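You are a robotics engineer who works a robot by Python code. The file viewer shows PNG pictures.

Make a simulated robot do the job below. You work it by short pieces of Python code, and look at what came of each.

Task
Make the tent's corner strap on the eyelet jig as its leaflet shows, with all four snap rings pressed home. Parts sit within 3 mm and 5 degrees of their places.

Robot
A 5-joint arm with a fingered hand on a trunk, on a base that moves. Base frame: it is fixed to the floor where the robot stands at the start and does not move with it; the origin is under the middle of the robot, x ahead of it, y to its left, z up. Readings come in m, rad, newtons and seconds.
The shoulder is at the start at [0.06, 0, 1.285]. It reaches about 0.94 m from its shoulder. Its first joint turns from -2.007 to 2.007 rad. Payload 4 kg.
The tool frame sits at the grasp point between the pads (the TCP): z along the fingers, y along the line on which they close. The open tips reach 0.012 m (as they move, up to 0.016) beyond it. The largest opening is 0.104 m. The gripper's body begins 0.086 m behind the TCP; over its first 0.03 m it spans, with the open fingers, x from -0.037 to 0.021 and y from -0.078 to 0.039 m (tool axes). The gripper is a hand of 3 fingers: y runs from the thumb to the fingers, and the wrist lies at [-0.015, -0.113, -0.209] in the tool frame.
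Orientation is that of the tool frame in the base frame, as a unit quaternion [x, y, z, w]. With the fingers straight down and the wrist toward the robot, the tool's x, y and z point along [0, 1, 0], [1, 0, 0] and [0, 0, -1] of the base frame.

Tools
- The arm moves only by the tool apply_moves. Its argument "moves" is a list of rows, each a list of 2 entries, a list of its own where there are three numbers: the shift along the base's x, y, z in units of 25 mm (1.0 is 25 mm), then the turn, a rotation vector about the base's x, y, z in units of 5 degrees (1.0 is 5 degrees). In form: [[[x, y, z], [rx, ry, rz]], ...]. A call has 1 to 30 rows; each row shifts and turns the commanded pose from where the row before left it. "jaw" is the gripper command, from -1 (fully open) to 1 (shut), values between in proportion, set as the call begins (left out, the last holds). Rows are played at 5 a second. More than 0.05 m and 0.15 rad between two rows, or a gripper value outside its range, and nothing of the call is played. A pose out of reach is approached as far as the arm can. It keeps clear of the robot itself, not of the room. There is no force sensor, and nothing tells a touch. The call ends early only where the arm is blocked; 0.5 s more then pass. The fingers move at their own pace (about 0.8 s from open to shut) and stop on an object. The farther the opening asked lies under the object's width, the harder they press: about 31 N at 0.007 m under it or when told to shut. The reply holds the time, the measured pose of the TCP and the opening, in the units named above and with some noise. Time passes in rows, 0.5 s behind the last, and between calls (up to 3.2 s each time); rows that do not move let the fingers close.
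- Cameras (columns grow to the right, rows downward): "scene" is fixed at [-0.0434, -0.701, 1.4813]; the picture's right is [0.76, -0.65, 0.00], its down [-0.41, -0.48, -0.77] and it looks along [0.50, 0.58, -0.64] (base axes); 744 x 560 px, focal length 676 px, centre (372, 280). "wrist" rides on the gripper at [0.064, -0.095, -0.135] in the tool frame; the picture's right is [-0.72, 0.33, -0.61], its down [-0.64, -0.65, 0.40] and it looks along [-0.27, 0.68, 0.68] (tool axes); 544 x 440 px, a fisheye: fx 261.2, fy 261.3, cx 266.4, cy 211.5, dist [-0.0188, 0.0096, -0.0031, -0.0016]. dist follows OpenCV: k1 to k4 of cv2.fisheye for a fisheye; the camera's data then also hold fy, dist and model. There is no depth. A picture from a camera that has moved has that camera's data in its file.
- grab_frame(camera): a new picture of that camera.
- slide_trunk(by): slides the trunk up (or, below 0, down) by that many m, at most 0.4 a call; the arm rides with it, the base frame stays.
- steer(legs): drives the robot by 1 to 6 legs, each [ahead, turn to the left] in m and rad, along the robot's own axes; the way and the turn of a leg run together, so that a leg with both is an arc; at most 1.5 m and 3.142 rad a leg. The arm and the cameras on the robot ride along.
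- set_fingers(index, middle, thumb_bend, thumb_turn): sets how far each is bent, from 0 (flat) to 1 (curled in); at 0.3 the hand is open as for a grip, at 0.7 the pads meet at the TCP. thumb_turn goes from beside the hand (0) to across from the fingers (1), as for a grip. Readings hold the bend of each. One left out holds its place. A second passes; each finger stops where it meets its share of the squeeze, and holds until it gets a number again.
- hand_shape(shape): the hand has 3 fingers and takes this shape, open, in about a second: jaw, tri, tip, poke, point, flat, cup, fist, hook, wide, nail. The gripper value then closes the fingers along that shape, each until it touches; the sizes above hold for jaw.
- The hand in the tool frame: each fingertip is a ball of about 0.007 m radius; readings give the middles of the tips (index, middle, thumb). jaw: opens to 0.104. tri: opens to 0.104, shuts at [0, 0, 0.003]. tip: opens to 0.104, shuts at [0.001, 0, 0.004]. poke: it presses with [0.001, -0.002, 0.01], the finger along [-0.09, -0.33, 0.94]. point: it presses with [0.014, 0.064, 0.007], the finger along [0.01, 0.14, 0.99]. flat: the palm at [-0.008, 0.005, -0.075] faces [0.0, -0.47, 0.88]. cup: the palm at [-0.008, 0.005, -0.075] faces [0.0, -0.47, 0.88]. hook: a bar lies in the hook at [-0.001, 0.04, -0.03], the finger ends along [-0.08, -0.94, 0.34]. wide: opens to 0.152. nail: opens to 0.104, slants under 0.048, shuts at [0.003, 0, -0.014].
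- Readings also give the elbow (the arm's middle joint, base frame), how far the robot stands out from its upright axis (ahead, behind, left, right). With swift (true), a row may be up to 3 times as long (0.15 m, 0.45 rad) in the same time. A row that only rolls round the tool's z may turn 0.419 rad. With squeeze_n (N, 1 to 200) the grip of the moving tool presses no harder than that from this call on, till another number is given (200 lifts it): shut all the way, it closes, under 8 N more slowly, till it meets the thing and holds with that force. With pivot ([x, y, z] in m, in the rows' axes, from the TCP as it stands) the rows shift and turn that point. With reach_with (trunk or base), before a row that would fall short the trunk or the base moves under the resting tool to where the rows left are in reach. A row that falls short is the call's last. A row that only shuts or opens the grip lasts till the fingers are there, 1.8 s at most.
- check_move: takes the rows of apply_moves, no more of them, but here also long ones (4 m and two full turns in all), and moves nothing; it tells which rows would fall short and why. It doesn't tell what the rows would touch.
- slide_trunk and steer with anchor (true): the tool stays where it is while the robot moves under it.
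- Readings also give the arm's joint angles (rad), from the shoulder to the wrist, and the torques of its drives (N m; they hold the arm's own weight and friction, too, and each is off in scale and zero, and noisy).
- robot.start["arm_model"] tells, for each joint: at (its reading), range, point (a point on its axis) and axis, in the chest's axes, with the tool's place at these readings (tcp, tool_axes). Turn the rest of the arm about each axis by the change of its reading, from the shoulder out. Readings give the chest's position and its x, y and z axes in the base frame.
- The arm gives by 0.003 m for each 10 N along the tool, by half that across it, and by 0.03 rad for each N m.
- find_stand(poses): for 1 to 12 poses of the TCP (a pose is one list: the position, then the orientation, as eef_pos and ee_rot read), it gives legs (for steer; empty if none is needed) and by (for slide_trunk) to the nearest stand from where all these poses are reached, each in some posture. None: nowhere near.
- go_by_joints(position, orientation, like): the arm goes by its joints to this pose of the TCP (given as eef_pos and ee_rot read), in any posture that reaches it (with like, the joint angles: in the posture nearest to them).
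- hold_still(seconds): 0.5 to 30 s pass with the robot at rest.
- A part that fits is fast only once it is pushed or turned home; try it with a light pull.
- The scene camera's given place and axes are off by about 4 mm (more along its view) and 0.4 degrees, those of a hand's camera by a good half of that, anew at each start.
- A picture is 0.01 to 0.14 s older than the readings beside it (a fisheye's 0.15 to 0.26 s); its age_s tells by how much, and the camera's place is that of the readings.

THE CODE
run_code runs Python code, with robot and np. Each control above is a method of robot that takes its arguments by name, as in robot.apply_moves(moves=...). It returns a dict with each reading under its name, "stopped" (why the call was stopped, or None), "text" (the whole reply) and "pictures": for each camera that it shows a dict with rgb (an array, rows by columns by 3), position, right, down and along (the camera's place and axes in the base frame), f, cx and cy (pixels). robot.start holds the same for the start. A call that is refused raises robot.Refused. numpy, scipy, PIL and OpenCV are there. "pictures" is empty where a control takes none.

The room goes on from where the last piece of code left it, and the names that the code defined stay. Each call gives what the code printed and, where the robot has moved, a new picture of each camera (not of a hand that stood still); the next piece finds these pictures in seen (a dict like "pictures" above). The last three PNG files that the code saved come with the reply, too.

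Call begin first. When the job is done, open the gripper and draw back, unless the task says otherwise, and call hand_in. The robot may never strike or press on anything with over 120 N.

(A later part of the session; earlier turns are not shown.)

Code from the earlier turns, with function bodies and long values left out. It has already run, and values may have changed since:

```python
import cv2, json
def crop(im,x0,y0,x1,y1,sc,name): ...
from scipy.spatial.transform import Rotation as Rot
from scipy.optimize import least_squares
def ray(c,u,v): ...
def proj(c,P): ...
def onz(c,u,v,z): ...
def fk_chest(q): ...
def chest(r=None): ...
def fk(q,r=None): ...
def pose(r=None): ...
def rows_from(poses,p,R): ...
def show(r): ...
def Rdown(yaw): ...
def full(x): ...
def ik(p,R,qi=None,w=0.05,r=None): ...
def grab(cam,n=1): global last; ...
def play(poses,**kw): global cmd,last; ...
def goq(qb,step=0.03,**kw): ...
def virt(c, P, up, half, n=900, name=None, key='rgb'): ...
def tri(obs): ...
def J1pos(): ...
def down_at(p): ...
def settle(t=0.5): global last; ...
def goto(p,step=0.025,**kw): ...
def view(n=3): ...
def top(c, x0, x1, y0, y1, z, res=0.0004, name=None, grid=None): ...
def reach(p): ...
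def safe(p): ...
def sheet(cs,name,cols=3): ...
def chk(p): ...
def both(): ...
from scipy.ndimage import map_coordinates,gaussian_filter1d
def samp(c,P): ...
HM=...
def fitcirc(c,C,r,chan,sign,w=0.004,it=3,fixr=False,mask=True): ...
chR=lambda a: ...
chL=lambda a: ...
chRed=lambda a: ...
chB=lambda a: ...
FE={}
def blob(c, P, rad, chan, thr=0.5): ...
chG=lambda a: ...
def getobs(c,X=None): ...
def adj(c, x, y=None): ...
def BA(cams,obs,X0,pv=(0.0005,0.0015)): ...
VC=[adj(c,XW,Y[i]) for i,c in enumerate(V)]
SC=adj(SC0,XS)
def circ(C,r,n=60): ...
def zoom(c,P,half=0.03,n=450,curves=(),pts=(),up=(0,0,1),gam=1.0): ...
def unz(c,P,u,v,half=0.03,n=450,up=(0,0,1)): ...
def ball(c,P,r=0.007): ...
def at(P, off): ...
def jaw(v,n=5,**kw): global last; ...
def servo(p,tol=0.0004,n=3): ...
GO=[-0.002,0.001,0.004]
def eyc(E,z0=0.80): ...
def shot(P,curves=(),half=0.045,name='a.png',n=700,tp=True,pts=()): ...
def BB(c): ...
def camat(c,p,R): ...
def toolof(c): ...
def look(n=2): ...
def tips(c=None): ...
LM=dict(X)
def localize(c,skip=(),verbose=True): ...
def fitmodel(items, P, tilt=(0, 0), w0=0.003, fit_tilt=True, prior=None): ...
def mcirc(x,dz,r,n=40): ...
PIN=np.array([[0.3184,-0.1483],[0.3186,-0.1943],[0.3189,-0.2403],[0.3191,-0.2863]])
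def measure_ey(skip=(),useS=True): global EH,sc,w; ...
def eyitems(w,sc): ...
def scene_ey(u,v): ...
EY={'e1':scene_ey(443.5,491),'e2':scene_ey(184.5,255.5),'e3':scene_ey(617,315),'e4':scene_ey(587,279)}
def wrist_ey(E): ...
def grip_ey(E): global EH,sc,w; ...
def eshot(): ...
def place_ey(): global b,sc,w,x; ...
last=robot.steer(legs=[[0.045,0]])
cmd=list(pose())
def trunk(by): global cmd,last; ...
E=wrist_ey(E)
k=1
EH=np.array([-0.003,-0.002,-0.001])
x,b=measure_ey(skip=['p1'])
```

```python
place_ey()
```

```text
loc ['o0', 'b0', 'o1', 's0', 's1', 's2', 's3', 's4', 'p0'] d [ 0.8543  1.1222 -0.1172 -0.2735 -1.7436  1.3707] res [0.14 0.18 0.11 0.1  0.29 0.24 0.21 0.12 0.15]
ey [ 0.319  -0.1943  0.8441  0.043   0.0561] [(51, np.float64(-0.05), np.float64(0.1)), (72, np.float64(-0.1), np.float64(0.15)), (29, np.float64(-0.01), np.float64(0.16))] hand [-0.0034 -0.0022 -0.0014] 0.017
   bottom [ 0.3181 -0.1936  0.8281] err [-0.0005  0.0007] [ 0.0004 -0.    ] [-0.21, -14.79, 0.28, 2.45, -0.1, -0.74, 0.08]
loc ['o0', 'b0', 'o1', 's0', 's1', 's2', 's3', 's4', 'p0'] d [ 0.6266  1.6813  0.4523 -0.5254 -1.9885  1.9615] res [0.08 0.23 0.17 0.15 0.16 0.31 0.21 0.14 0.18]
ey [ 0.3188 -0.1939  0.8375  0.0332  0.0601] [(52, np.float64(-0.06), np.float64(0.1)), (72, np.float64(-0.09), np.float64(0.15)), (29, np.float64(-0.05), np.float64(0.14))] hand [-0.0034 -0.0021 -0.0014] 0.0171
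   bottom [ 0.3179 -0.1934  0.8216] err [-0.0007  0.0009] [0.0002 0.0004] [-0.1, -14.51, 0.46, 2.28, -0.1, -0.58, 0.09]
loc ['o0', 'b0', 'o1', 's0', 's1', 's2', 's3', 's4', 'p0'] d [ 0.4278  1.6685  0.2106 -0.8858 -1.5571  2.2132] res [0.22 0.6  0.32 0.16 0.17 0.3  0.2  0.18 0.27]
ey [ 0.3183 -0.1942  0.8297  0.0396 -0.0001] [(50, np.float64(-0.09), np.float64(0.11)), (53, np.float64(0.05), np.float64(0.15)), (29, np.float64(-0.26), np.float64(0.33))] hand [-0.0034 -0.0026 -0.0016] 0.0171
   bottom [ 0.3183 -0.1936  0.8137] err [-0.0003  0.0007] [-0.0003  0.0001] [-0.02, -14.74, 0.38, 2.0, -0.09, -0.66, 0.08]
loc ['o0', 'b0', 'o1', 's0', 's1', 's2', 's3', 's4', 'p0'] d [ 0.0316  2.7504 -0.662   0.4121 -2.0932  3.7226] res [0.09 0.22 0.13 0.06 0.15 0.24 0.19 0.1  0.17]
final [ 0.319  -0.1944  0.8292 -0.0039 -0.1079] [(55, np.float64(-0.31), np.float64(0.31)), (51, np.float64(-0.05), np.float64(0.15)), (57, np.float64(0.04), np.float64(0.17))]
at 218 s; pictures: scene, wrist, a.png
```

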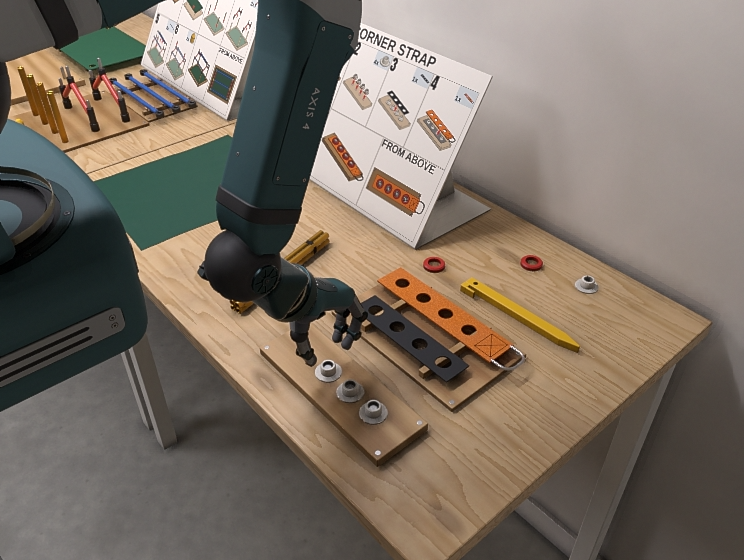

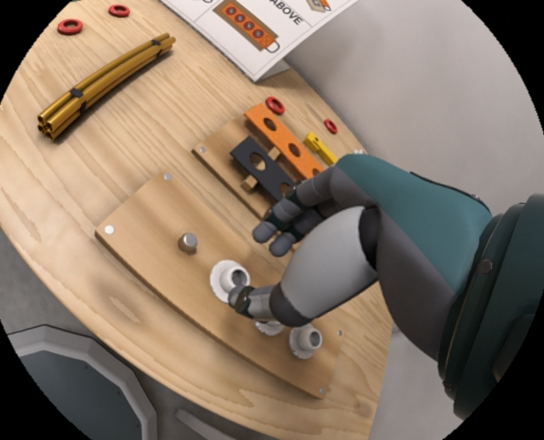

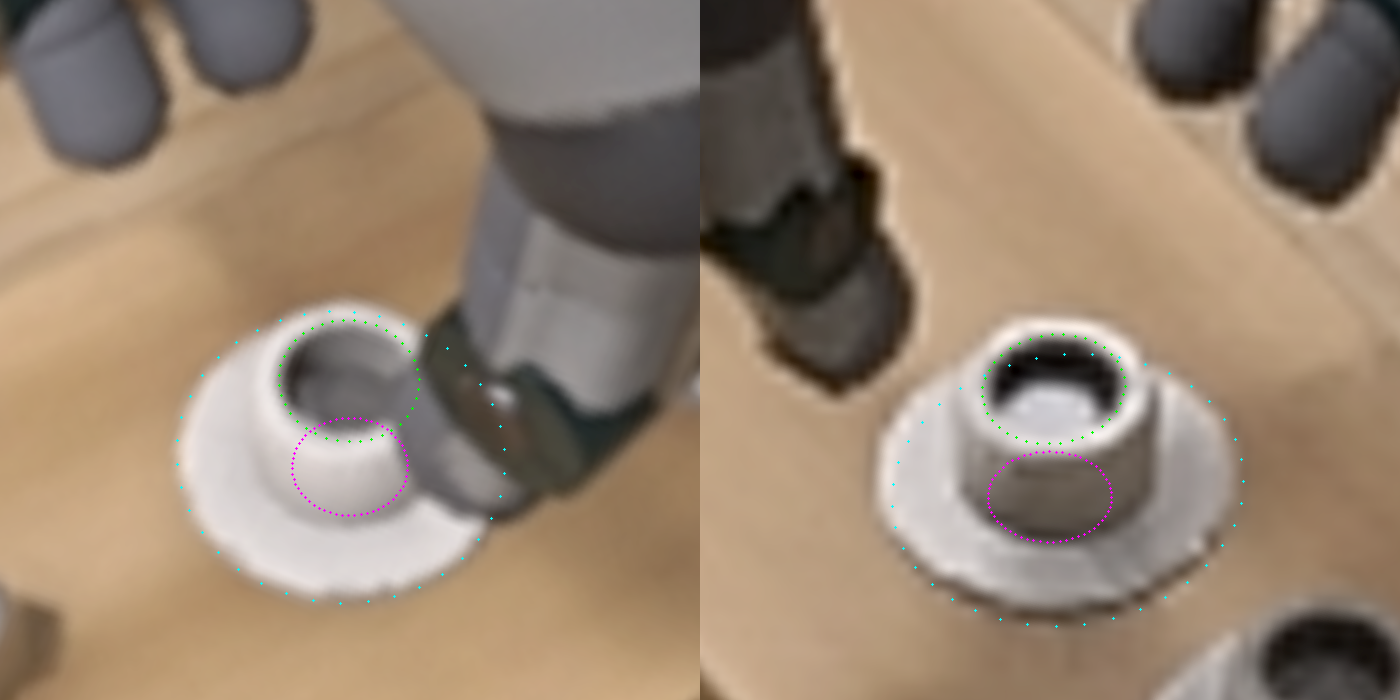

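```python
goto(cmd[0]*[1,1,0]+[0,0,0.885]);goto([0.55,-0.28,0.90]);trunk(-0.14)
E=EY['e4'][0].copy();E[2]=0.811
goto(at(E+[0,0,0.08],GO));goto(at(E+[0,0,0.02],GO),step=0.012)
w,sc=look();show(last);print(cmd[0]);shot(E,eyc(E));E=wrist_ey(E)
```

```text
trunk [-0.0634, -0.2315, 1.1842] [0.0011 0.0005 0.0022]
t 228.8 stop None pos [0.7487, -0.3003, 0.835] rot [0.746, 0.666, -0.001, -0.001] open 0.0375 q [0.106, 1.326, 0.0, 0.899, 0.0, 0.272, 0.002] tq [-0.2, -23.84, 0.35, -6.0, -0.13, -0.77, 0.08] chest [-0.0634, -0.2316, 1.1842]
[ 0.7488 -0.3015  0.835 ]
wrist ey [ 0.7495 -0.3051  0.8155] [(71, np.float64(-0.01), np.float64(0.1)), (48, np.float64(0.17), np.float64(0.25))]
at 229 s; pictures: scene, wrist, a.png
```

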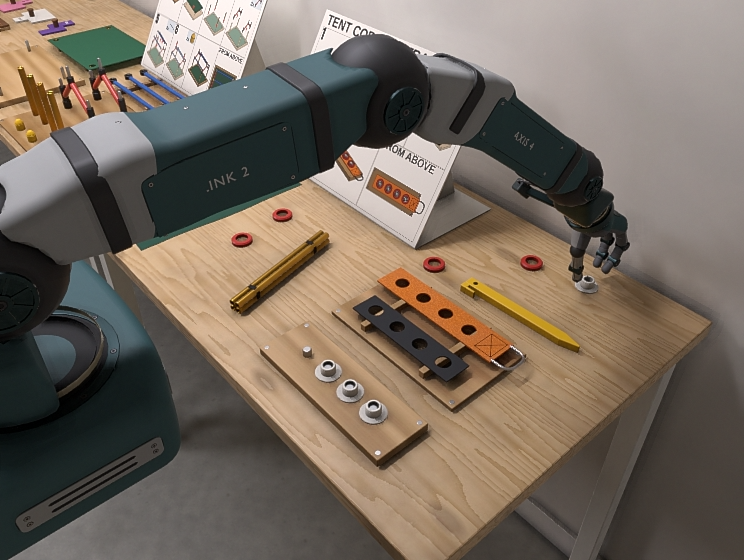

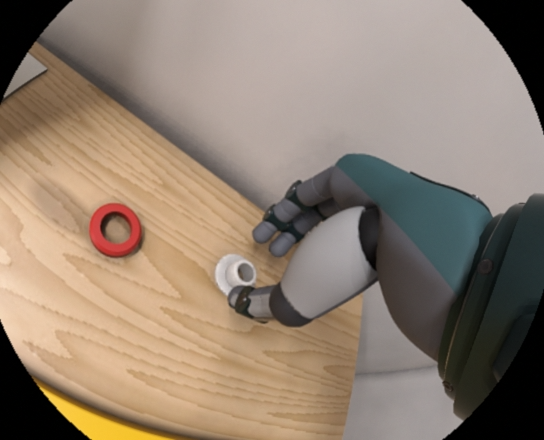

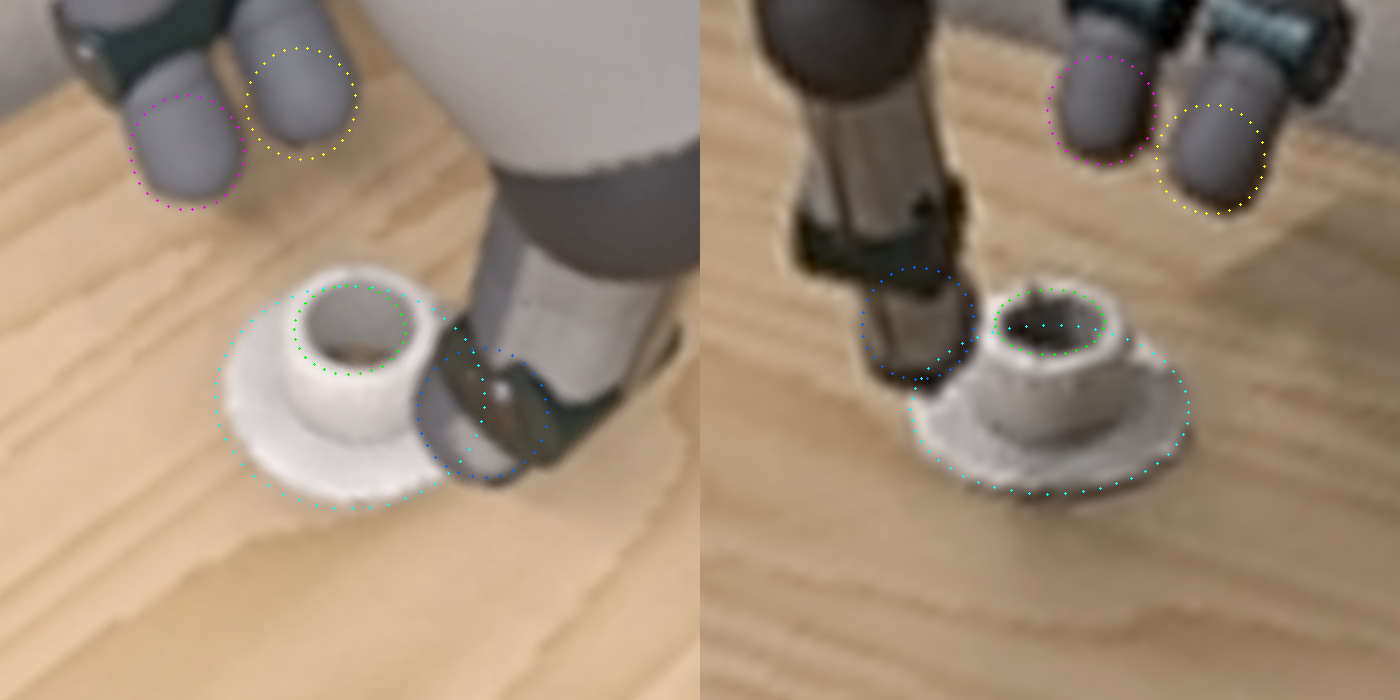

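```python
WR=w
Pr=onz(WR,115,229,0.806)
sheet([top(WR,Pr[0]-0.03,Pr[0]+0.03,Pr[1]-0.03,Pr[1]+0.03,0.807,0.0001)[:600,:600],zoom(SC,Pr,0.03,600)],'b.png',2);print(Pr)
grip_ey(E)
```

```text
[ 0.7272 -0.2118  0.806 ]
0.017 [[0.0059, 0.0137, 0.0043], [-0.0114, 0.0153, 0.0038], [-0.0001, -0.0168, 0.0027]] [0.65, 0.64, 0.63, 1.0]
0.017 [[0.0059, 0.0137, 0.0043], [-0.0114, 0.0153, 0.0038], [-0.0001, -0.0168, 0.0027]] [0.65, 0.64, 0.63, 1.0]
at 235 s; pictures: scene, wrist, b.png, a.png
```

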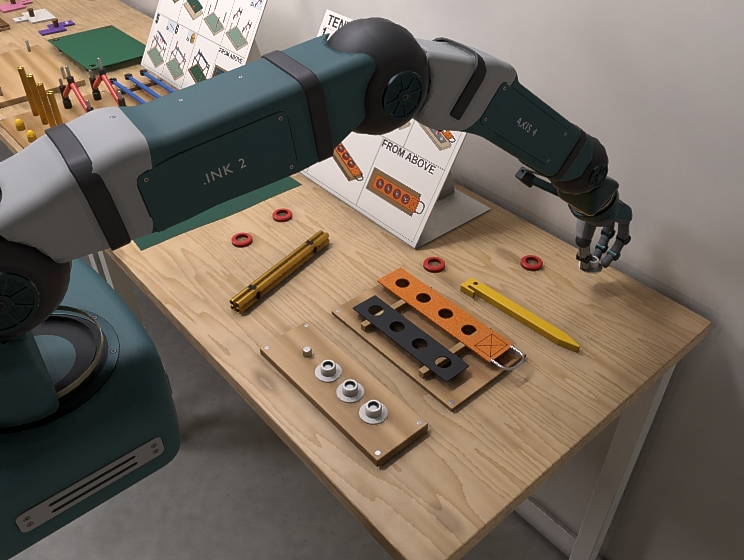

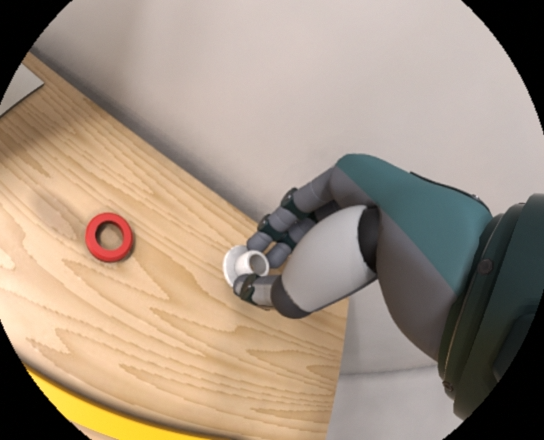

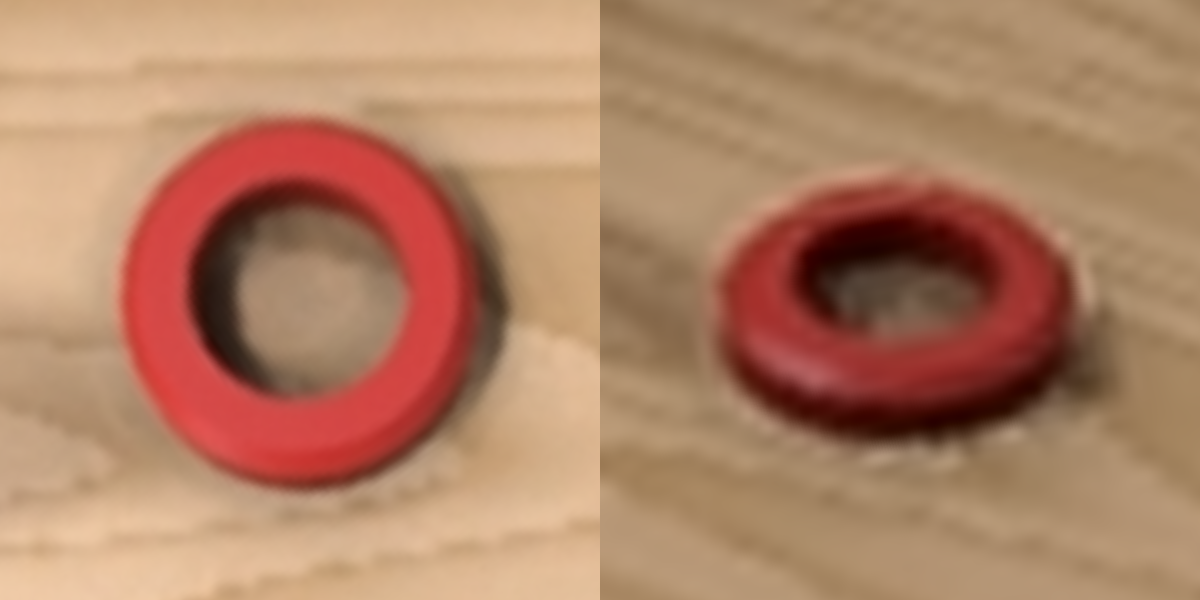

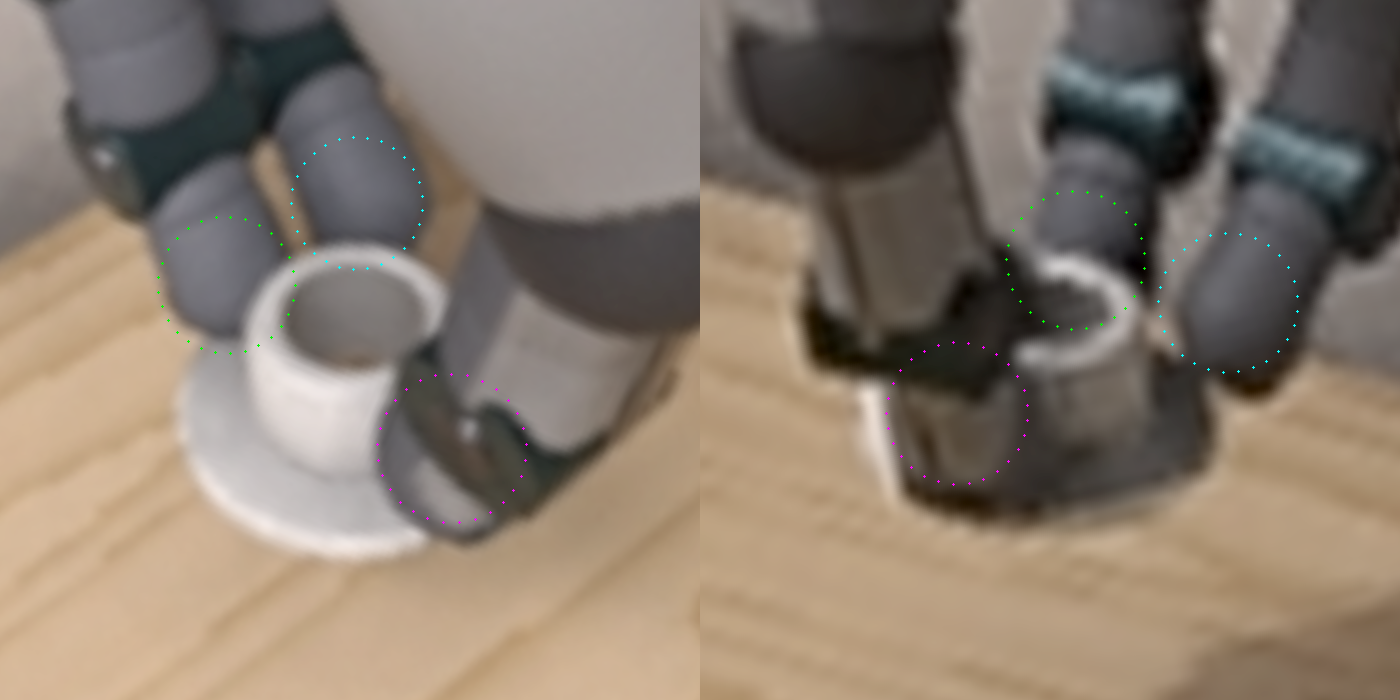

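```python
k=0;EH=np.array([0.0,-0.001,-0.001])
goto(cmd[0]+[0,0,0.04]);goto([0.52,-0.26,0.89]);trunk(0.14)
goto(at([*PIN[k],0.885],EH));goto(at([*PIN[k],0.849],EH),step=0.01)
x,b=measure_ey(skip=['p0']);print('bottom',b,'err',b[:2]-PIN[k],x[:2]-PIN[k]);eshot()
```

```text
trunk [-0.0635, -0.2307, 1.3218] [ 0.0002  0.0005 -0.0006]
loc ['s0', 's1', 's2', 's3', 's4', 's5'] d [-0.3232  0.1324  0.2112  3.881  -2.8242 -2.4852] res [0.14 0.25 0.06 0.18 0.13 0.12]
ey [ 0.3188 -0.1478  0.8497 -0.0072  0.0533] [(59, np.float64(-0.09), np.float64(0.1)), (61, np.float64(-0.1), np.float64(0.11)), (35, np.float64(-0.06), np.float64(0.36))] hand [ 0.0003 -0.0002 -0.0015] 0.0137
bottom [ 0.318  -0.1479  0.8337] err [-0.0004  0.0004] [0.0004 0.0005]
at 246 s; pictures: scene, wrist, a.png
```

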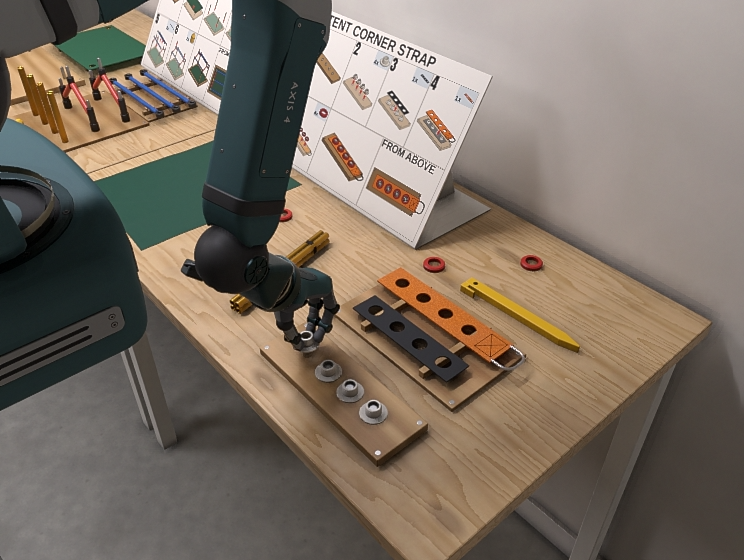

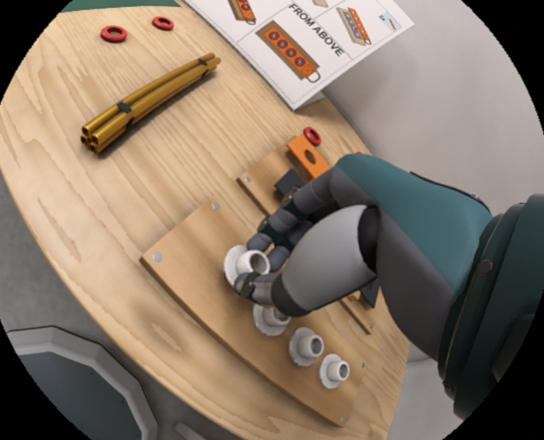

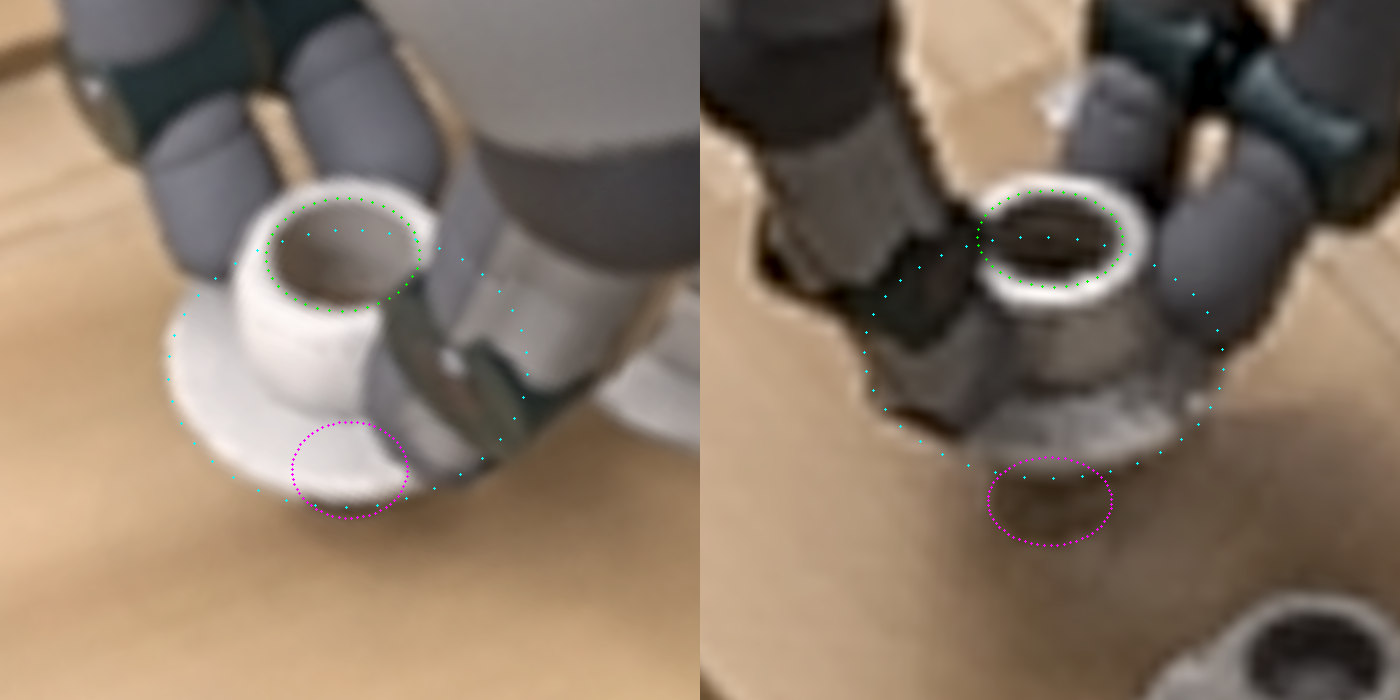

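```python
place_ey()
```

```text
loc ['s0', 's1', 's2', 's3', 's4', 's5'] d [-0.4361 -0.4335  0.781   1.4185 -3.2933 -2.8093] res [0.14 0.25 0.04 0.11 0.07 0.23]
ey [ 0.3186 -0.1487  0.8447 -0.0133  0.0495] [(60, np.float64(-0.1), np.float64(0.1)), (61, np.float64(-0.11), np.float64(0.16)), (35, np.float64(-0.06), np.float64(0.3))] hand [ 0.0003 -0.0003 -0.0017] 0.0137
   bottom [ 0.3178 -0.1489  0.8287] err [-0.0006 -0.0006] [ 0.0002 -0.0004] [0.06, -14.87, 0.43, 1.92, -0.11, -0.77, 0.08]
loc ['o0', 's0', 's1', 's2', 's3', 's4', 's5'] d [ 0.2536  0.0078  0.094   1.5595 -3.4897 -4.0124] res [0.26 0.15 0.17 0.07 0.17 0.05 0.21]
ey [ 0.3194 -0.148   0.8363 -0.0128  0.0494] [(60, np.float64(-0.14), np.float64(0.15)), (60, np.float64(-0.11), np.float64(0.11)), (35, np.float64(-0.18), np.float64(0.33))] hand [ 0.0003 -0.0003 -0.0017] 0.0137
   bottom [ 0.3186 -0.1482  0.8204] err [0.0002 0.0001] [0.001  0.0003] [-0.11, -14.85, 0.25, 2.11, -0.09, -0.73, 0.05]
loc ['o0', 's0', 's1', 's2', 's3', 's4'] d [-0.0442 -0.1415  1.2692  2.6505 -1.8428 -3.5273] res [0.09 0.11 0.19 0.08 0.18 0.17]
ey [ 0.3188 -0.1483  0.8308 -0.0117  0.0431] [(59, np.float64(-0.12), np.float64(0.14)), (56, np.float64(-0.13), np.float64(0.19)), (35, np.float64(-0.31), np.float64(0.44))] hand [ 0.0003 -0.0003 -0.0016] 0.0137
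   bottom [ 0.3181 -0.1485  0.8148] err [-0.0003 -0.0002] [0.0004 0.    ] [-0.09, -14.8, 0.36, 2.15, -0.1, -0.77, 0.05]
loc ['s0', 's1', 's2', 's3', 's4', 's5'] d [-0.0974 -0.351   0.9794  1.6277 -2.5947 -3.4012] res [0.18 0.09 0.07 0.11 0.04 0.12]
final [ 0.3184 -0.1486  0.8293 -0.0248 -0.1047] [(72, np.float64(-0.34), np.float64(0.34)), (53, np.float64(-0.05), np.float64(0.17)), (67, np.float64(0.24), np.float64(0.24))]
at 256 s; pictures: scene, wrist, a.png
```

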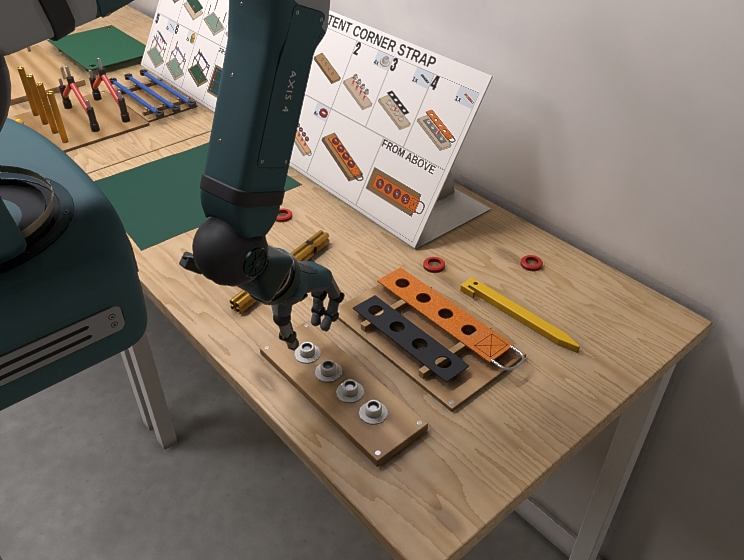

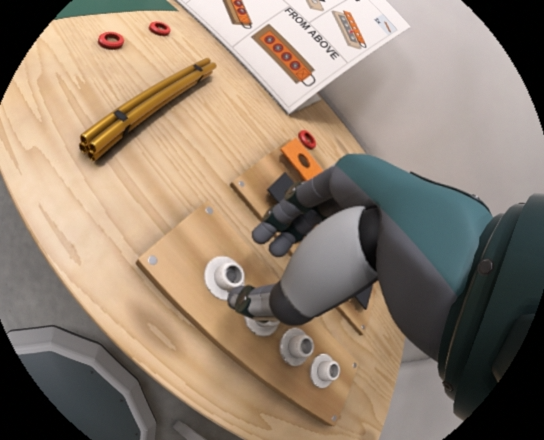

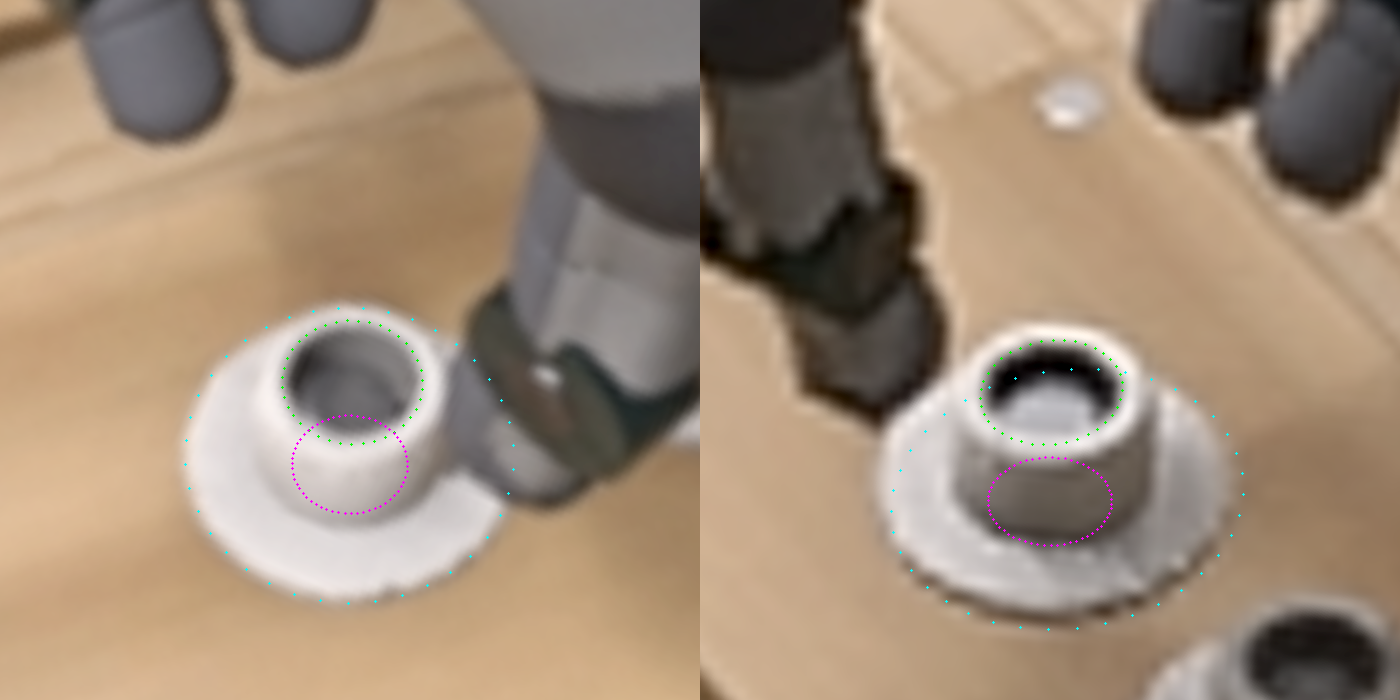

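```python
HOFF=np.array([0.069,0.023,-0.023,-0.069])
def fitstrap(cs,x0,ch,sg,r=0.011,t=0.0025,w0=0.003,free=False,holes=range(4),tiltw=0.002):
    x=np.r_[x0[:6],r,t];an=np.linspace(0,2*np.pi,60,endpoint=False);U=np.stack([np.cos(an),np.sin(an),0*an],-1)
    for ww in [w0,0.0025,0.002,0.0016]:
        Rm=Rot.from_rotvec(x[3:6]).as_matrix();obs=[]
        for ci,c in enumerate(cs):
            for h in holes:
                if isinstance(holes,dict) and ci not in holes[h]: continue
                ds=np.arange(-ww,ww+1e-9,0.00005);Q=x[:3]+(U[:,None,:]*(x[6]-0.0004+ds)[None,:,None]+[0,HOFF[h],0])@Rm.T
                g=sg*gaussian_filter1d(ch(samp(c,Q)),7,axis=1,order=1,mode='nearest');j=g.argmax(1);wt=g.max(1)
                ok=(j>1)&(j<len(ds)-2)&(wt>0.35*np.percentile(wt,80))&(wt>0)
                E=Q[np.arange(len(an)),j];uv=proj(c,E);H,Wd=c['rgb'].shape[:2];ok&=(uv.min(1)>2)&(uv[:,0]<Wd-3)&(uv[:,1]<H-3)
                if c.get('model')=='fisheye': ok&=HM2[np.clip(uv[:,1].astype(int),0,H-1),np.clip(uv[:,0].astype(int),0,Wd-1)]==0
                if ok.sum()<20: continue
                d=E[ok]-c['position'];obs.append((c['position'],d/np.linalg.norm(d,axis=1)[:,None],h,ci))
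        def f(x,det=False):
            Rm=Rot.from_rotvec(x[3:6]).as_matrix();n=Rm[:,2];res=[]
            for o,d,h,ci in obs:
                rr=[]
                for s_ in(-.5,.5):
                    C=x[:3]+Rm@[0,HOFF[h],s_*x[7]];tt=((C-o)@n)/(d@n);rr.append(np.linalg.norm(o+d*tt[:,None]-C,axis=1))
                res.append(np.maximum(*rr)-x[6])
            if det: return res
            return np.r_[np.concatenate(res),(x[3:6]-x0[3:6])*tiltw,(x[:3]-x0[:3])*0.02,(x[6:]-[r,t])*(0.01 if free else 20)]
        x=least_squares(f,x,loss='cauchy',f_scale=0.00025,x_scale=[.001]*3+[.02]*3+[.001]*2).x
    return x,' '.join('%s%d:%d/%.2f'%('WS'[cs[o[3]].get('model')!='fisheye'],o[2],len(r_),np.median(np.abs(r_))*1000) for o,r_ in zip(obs,f(x,True)))
HM2=np.zeros_like(HM);yy,xx=np.mgrid[:440,:544];HM2[np.hypot(xx-266.4,yy-211.5)>285]=1
cv2.fillPoly(HM2,[np.array([[272,290],[285,255],[310,225],[290,205],[295,175],[345,150],[544,150],[544,440],[440,440],[380,300],[300,330],[275,322]])],1)
xb,info=fitstrap([SC]+VC[:5]+VC[7:9],np.array([0.4443,-0.2172,0.8215,0,0,0.003]),chB,1,free=True);print(xb,info)
xo,info=fitstrap([SC]+VC[:5]+VC[7:9],np.array([0.5162,-0.1963,0.8224,0,0,0.005]),chR,1,free=True);print(xo,info)
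def scirc(x,W_=0.044,L=(0.096,-0.096)):
    Rm=Rot.from_rotvec(x[3:6]).as_matrix();cs=[x[:3]+circ([0,h,x[7]/2],x[6],30)@Rm.T for h in HOFF]
    g=np.linspace(L[0],L[1],40);e=np.array([[s_*W_/2,y,x[7]/2] for s_ in(-1,1) for y in g])
    return [np.vstack(cs),x[:3]+e@Rm.T]
goto(cmd[0]*[1,1,0]+[0,0,0.88])
SG=[-0.001,0.0,0.004]
goto(at([0.4443,-0.2172,0.875],SG));jaw(-0.06,5);goto(at([0.4443,-0.2172,0.842],SG),step=0.01)
w,sc=look();w=localize(w);print(last['opening'],last['fingertips'],Rot.from_matrix(cmd[1]@Rdown(0).T).as_rotvec())
shot(xb[:3],scirc(xb),half=0.08)
```

```text
[ 0.4445 -0.2176  0.8207  0.0072  0.0372  0.007   0.0113 -0.    ] S0:60/0.53 S1:60/1.43 S2:60/1.33 S3:34/1.15 W0:60/0.35 W1:60/0.25 W2:60/0.20 W3:60/0.31 W0:23/0.47 W1:60/0.22 W2:60/0.15 W3:60/0.25 W0:60/0.10 W1:60/0.19 W2:53/0.21 W3:60/0.36 W0:60/0.32 W1:60/0.33 W2:60/0.32 W3:33/0.45 W0:60/0.34 W1:60/0.74 W2:60/0.44 W3:59/0.54 W0:60/0.27 W1:60/0.18 W2:60/0.23 W3:47/0.60 W0:60/0.33 W1:60/0.22 W2:60/0.21 W3:25/0.57
[ 0.5162 -0.1963  0.8224  0.005  -0.0184  0.0093  0.0108  0.0016] S0:60/0.23 S1:60/0.25 S2:60/0.25 S3:60/0.28 W0:60/0.25 W1:60/0.21 W2:60/0.26 W3:60/0.21 W0:60/0.26 W1:60/0.17 W2:60/0.16 W3:60/0.28 W0:60/0.12 W1:60/0.19 W2:60/0.23 W3:40/0.14 W0:60/0.20 W1:60/0.23 W2:60/0.21 W0:60/0.18 W1:60/0.26 W2:60/0.21 W3:60/0.24 W0:60/0.23 W1:60/0.15 W2:60/0.22 W3:60/0.21 W0:60/0.25 W1:60/0.18 W2:60/0.24 W3:60/0.26
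loc ['o0', 'b0', 'o1', 'b1', 's0', 's1', 's4', 's5'] d [ 0.4773  0.3669  0.157   2.6273 -0.9748  3.3043] res [0.08 0.4  0.08 0.27 0.08 0.18 0.27 0.04]
0.0527 [[0.0057, 0.0349, 0.0045], [-0.0109, 0.0346, 0.004], [0.0002, -0.0353, 0.0026]] [ 0.      0.     -0.0003]
at 262 s; pictures: scene, wrist, a.png
```

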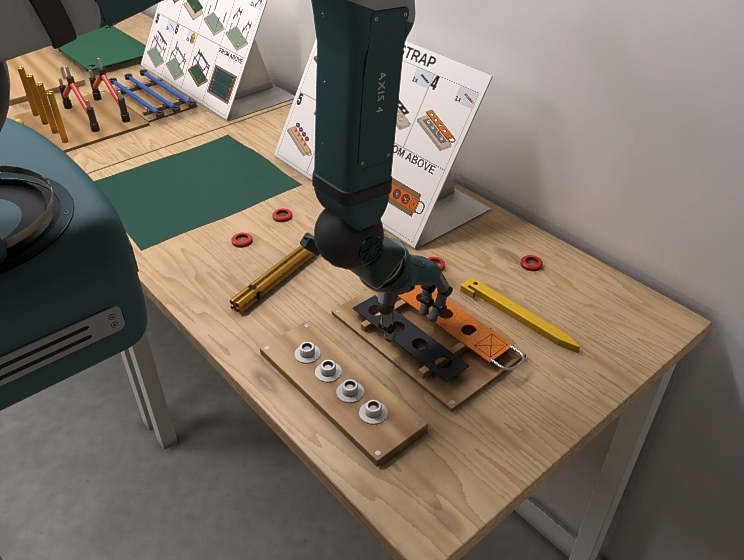

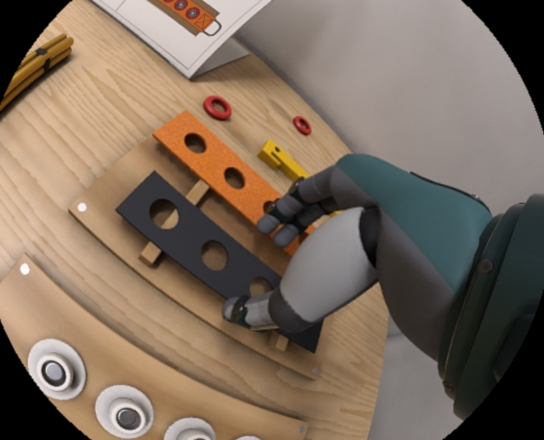

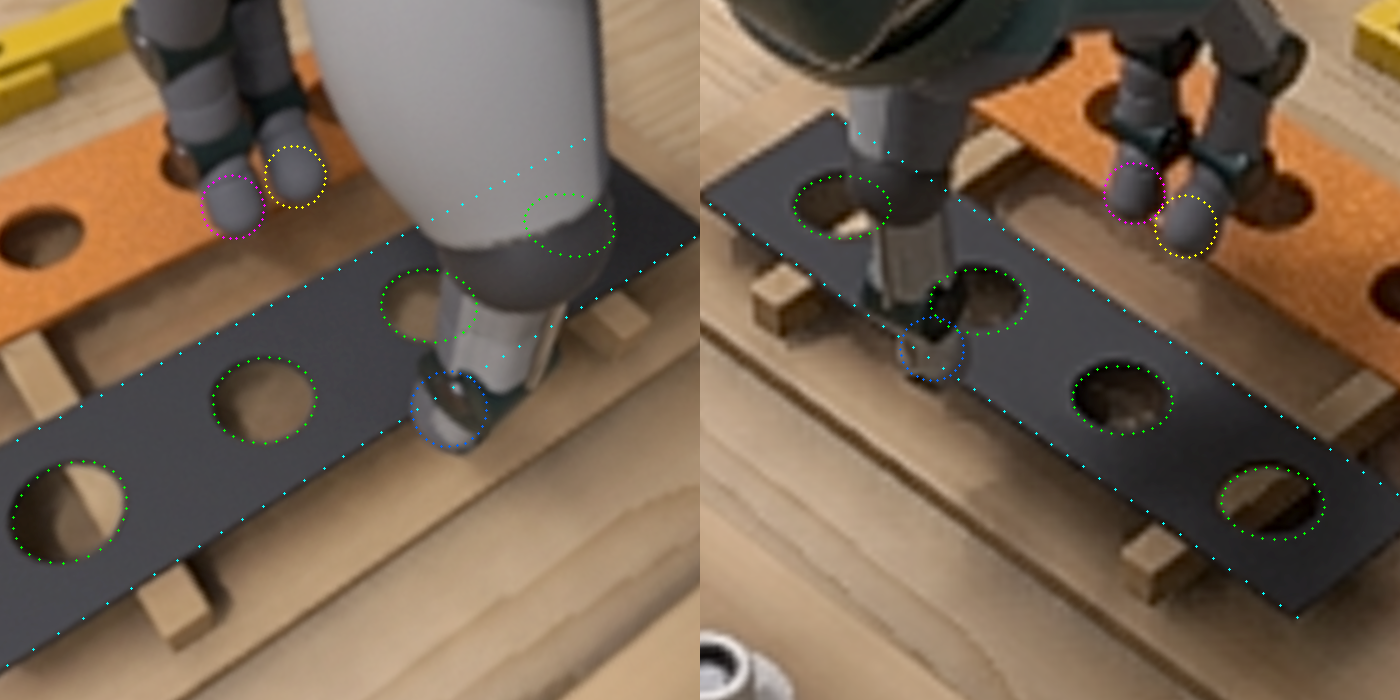

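```python
SG=[-0.001,0.0,0.0035]
goto(at([0.4438,-0.2175,0.8213],SG),step=0.005);settle()
jaw(1,8,squeeze_n=10);print(last['opening'],last['fingertips'],last['bend'])
w,sc=look();w=localize(w,skip=['b0','b1','b2','b3']);shot(xb[:3],scirc(xb),half=0.08)
```

```text
0.0394 [[0.0064, 0.0268, 0.0036], [-0.0105, 0.0275, 0.0043], [0.0003, -0.0259, 0.0025]] [0.54, 0.54, 0.56, 1.0]
loc ['o0', 'o1', 's4', 's5'] d [ 1.1299 -0.4465  0.5955 -0.4865 -0.3293  3.1049] res [0.08 0.08 0.09 0.12]
at 267 s; pictures: scene, wrist, a.png
```

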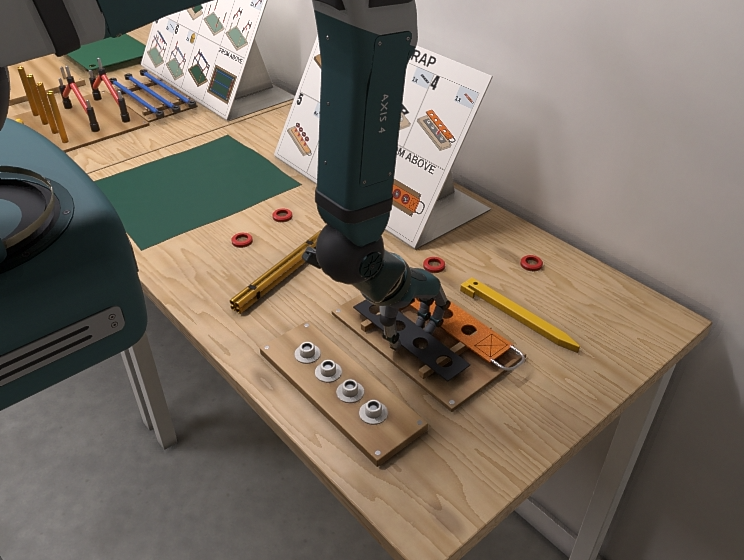

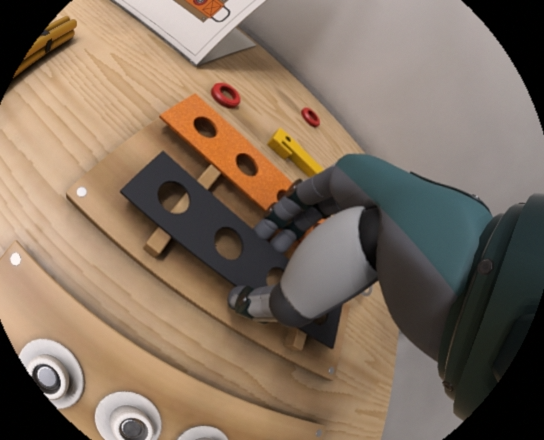

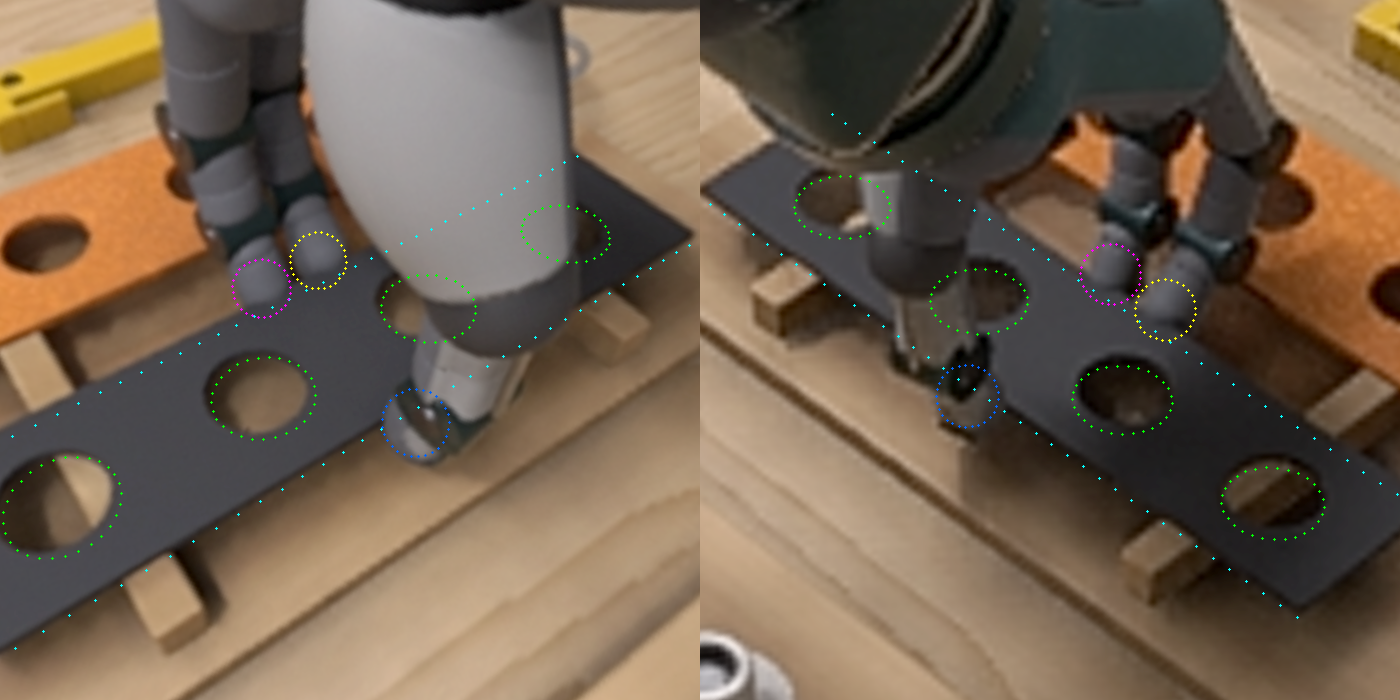

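```python
for kk in['b0','b1','b2','b3']: FE.pop(kk,None);LM.pop(kk,None)
goto(cmd[0]+[0,0,0.035],step=0.005);w,sc=look();w=localize(w);print(last['opening'],last['fingertips'])
x0=np.array([0.4455,-0.2172,0.857,0,0,0.004])
xs,info=fitstrap([w,sc],x0,chB,1,r=0.0112,t=0.001,w0=0.004,holes={0:[0,1],1:[0,1],2:[1],3:[1]});print(xs,info)
shot(xs[:3],scirc(xs),half=0.11)
```

```text
loc ['o0', 'o1', 's0', 's1', 's4', 's5'] d [ 0.3968 -0.3255  1.3616  0.5112 -1.7772  3.2748] res [0.06 0.23 0.02 0.14 0.1  0.1 ]
0.0394 [[0.0064, 0.0268, 0.0036], [-0.0105, 0.0275, 0.0043], [0.0003, -0.0259, 0.0025]]
[ 0.4448 -0.2162  0.8573  0.0222 -0.0564  0.0192  0.0119  0.001 ] W0:60/0.17 W1:60/0.20 S0:44/0.24 S1:31/0.60 S2:60/0.34 S3:60/0.27
at 270 s; pictures: scene, wrist, a.png
```

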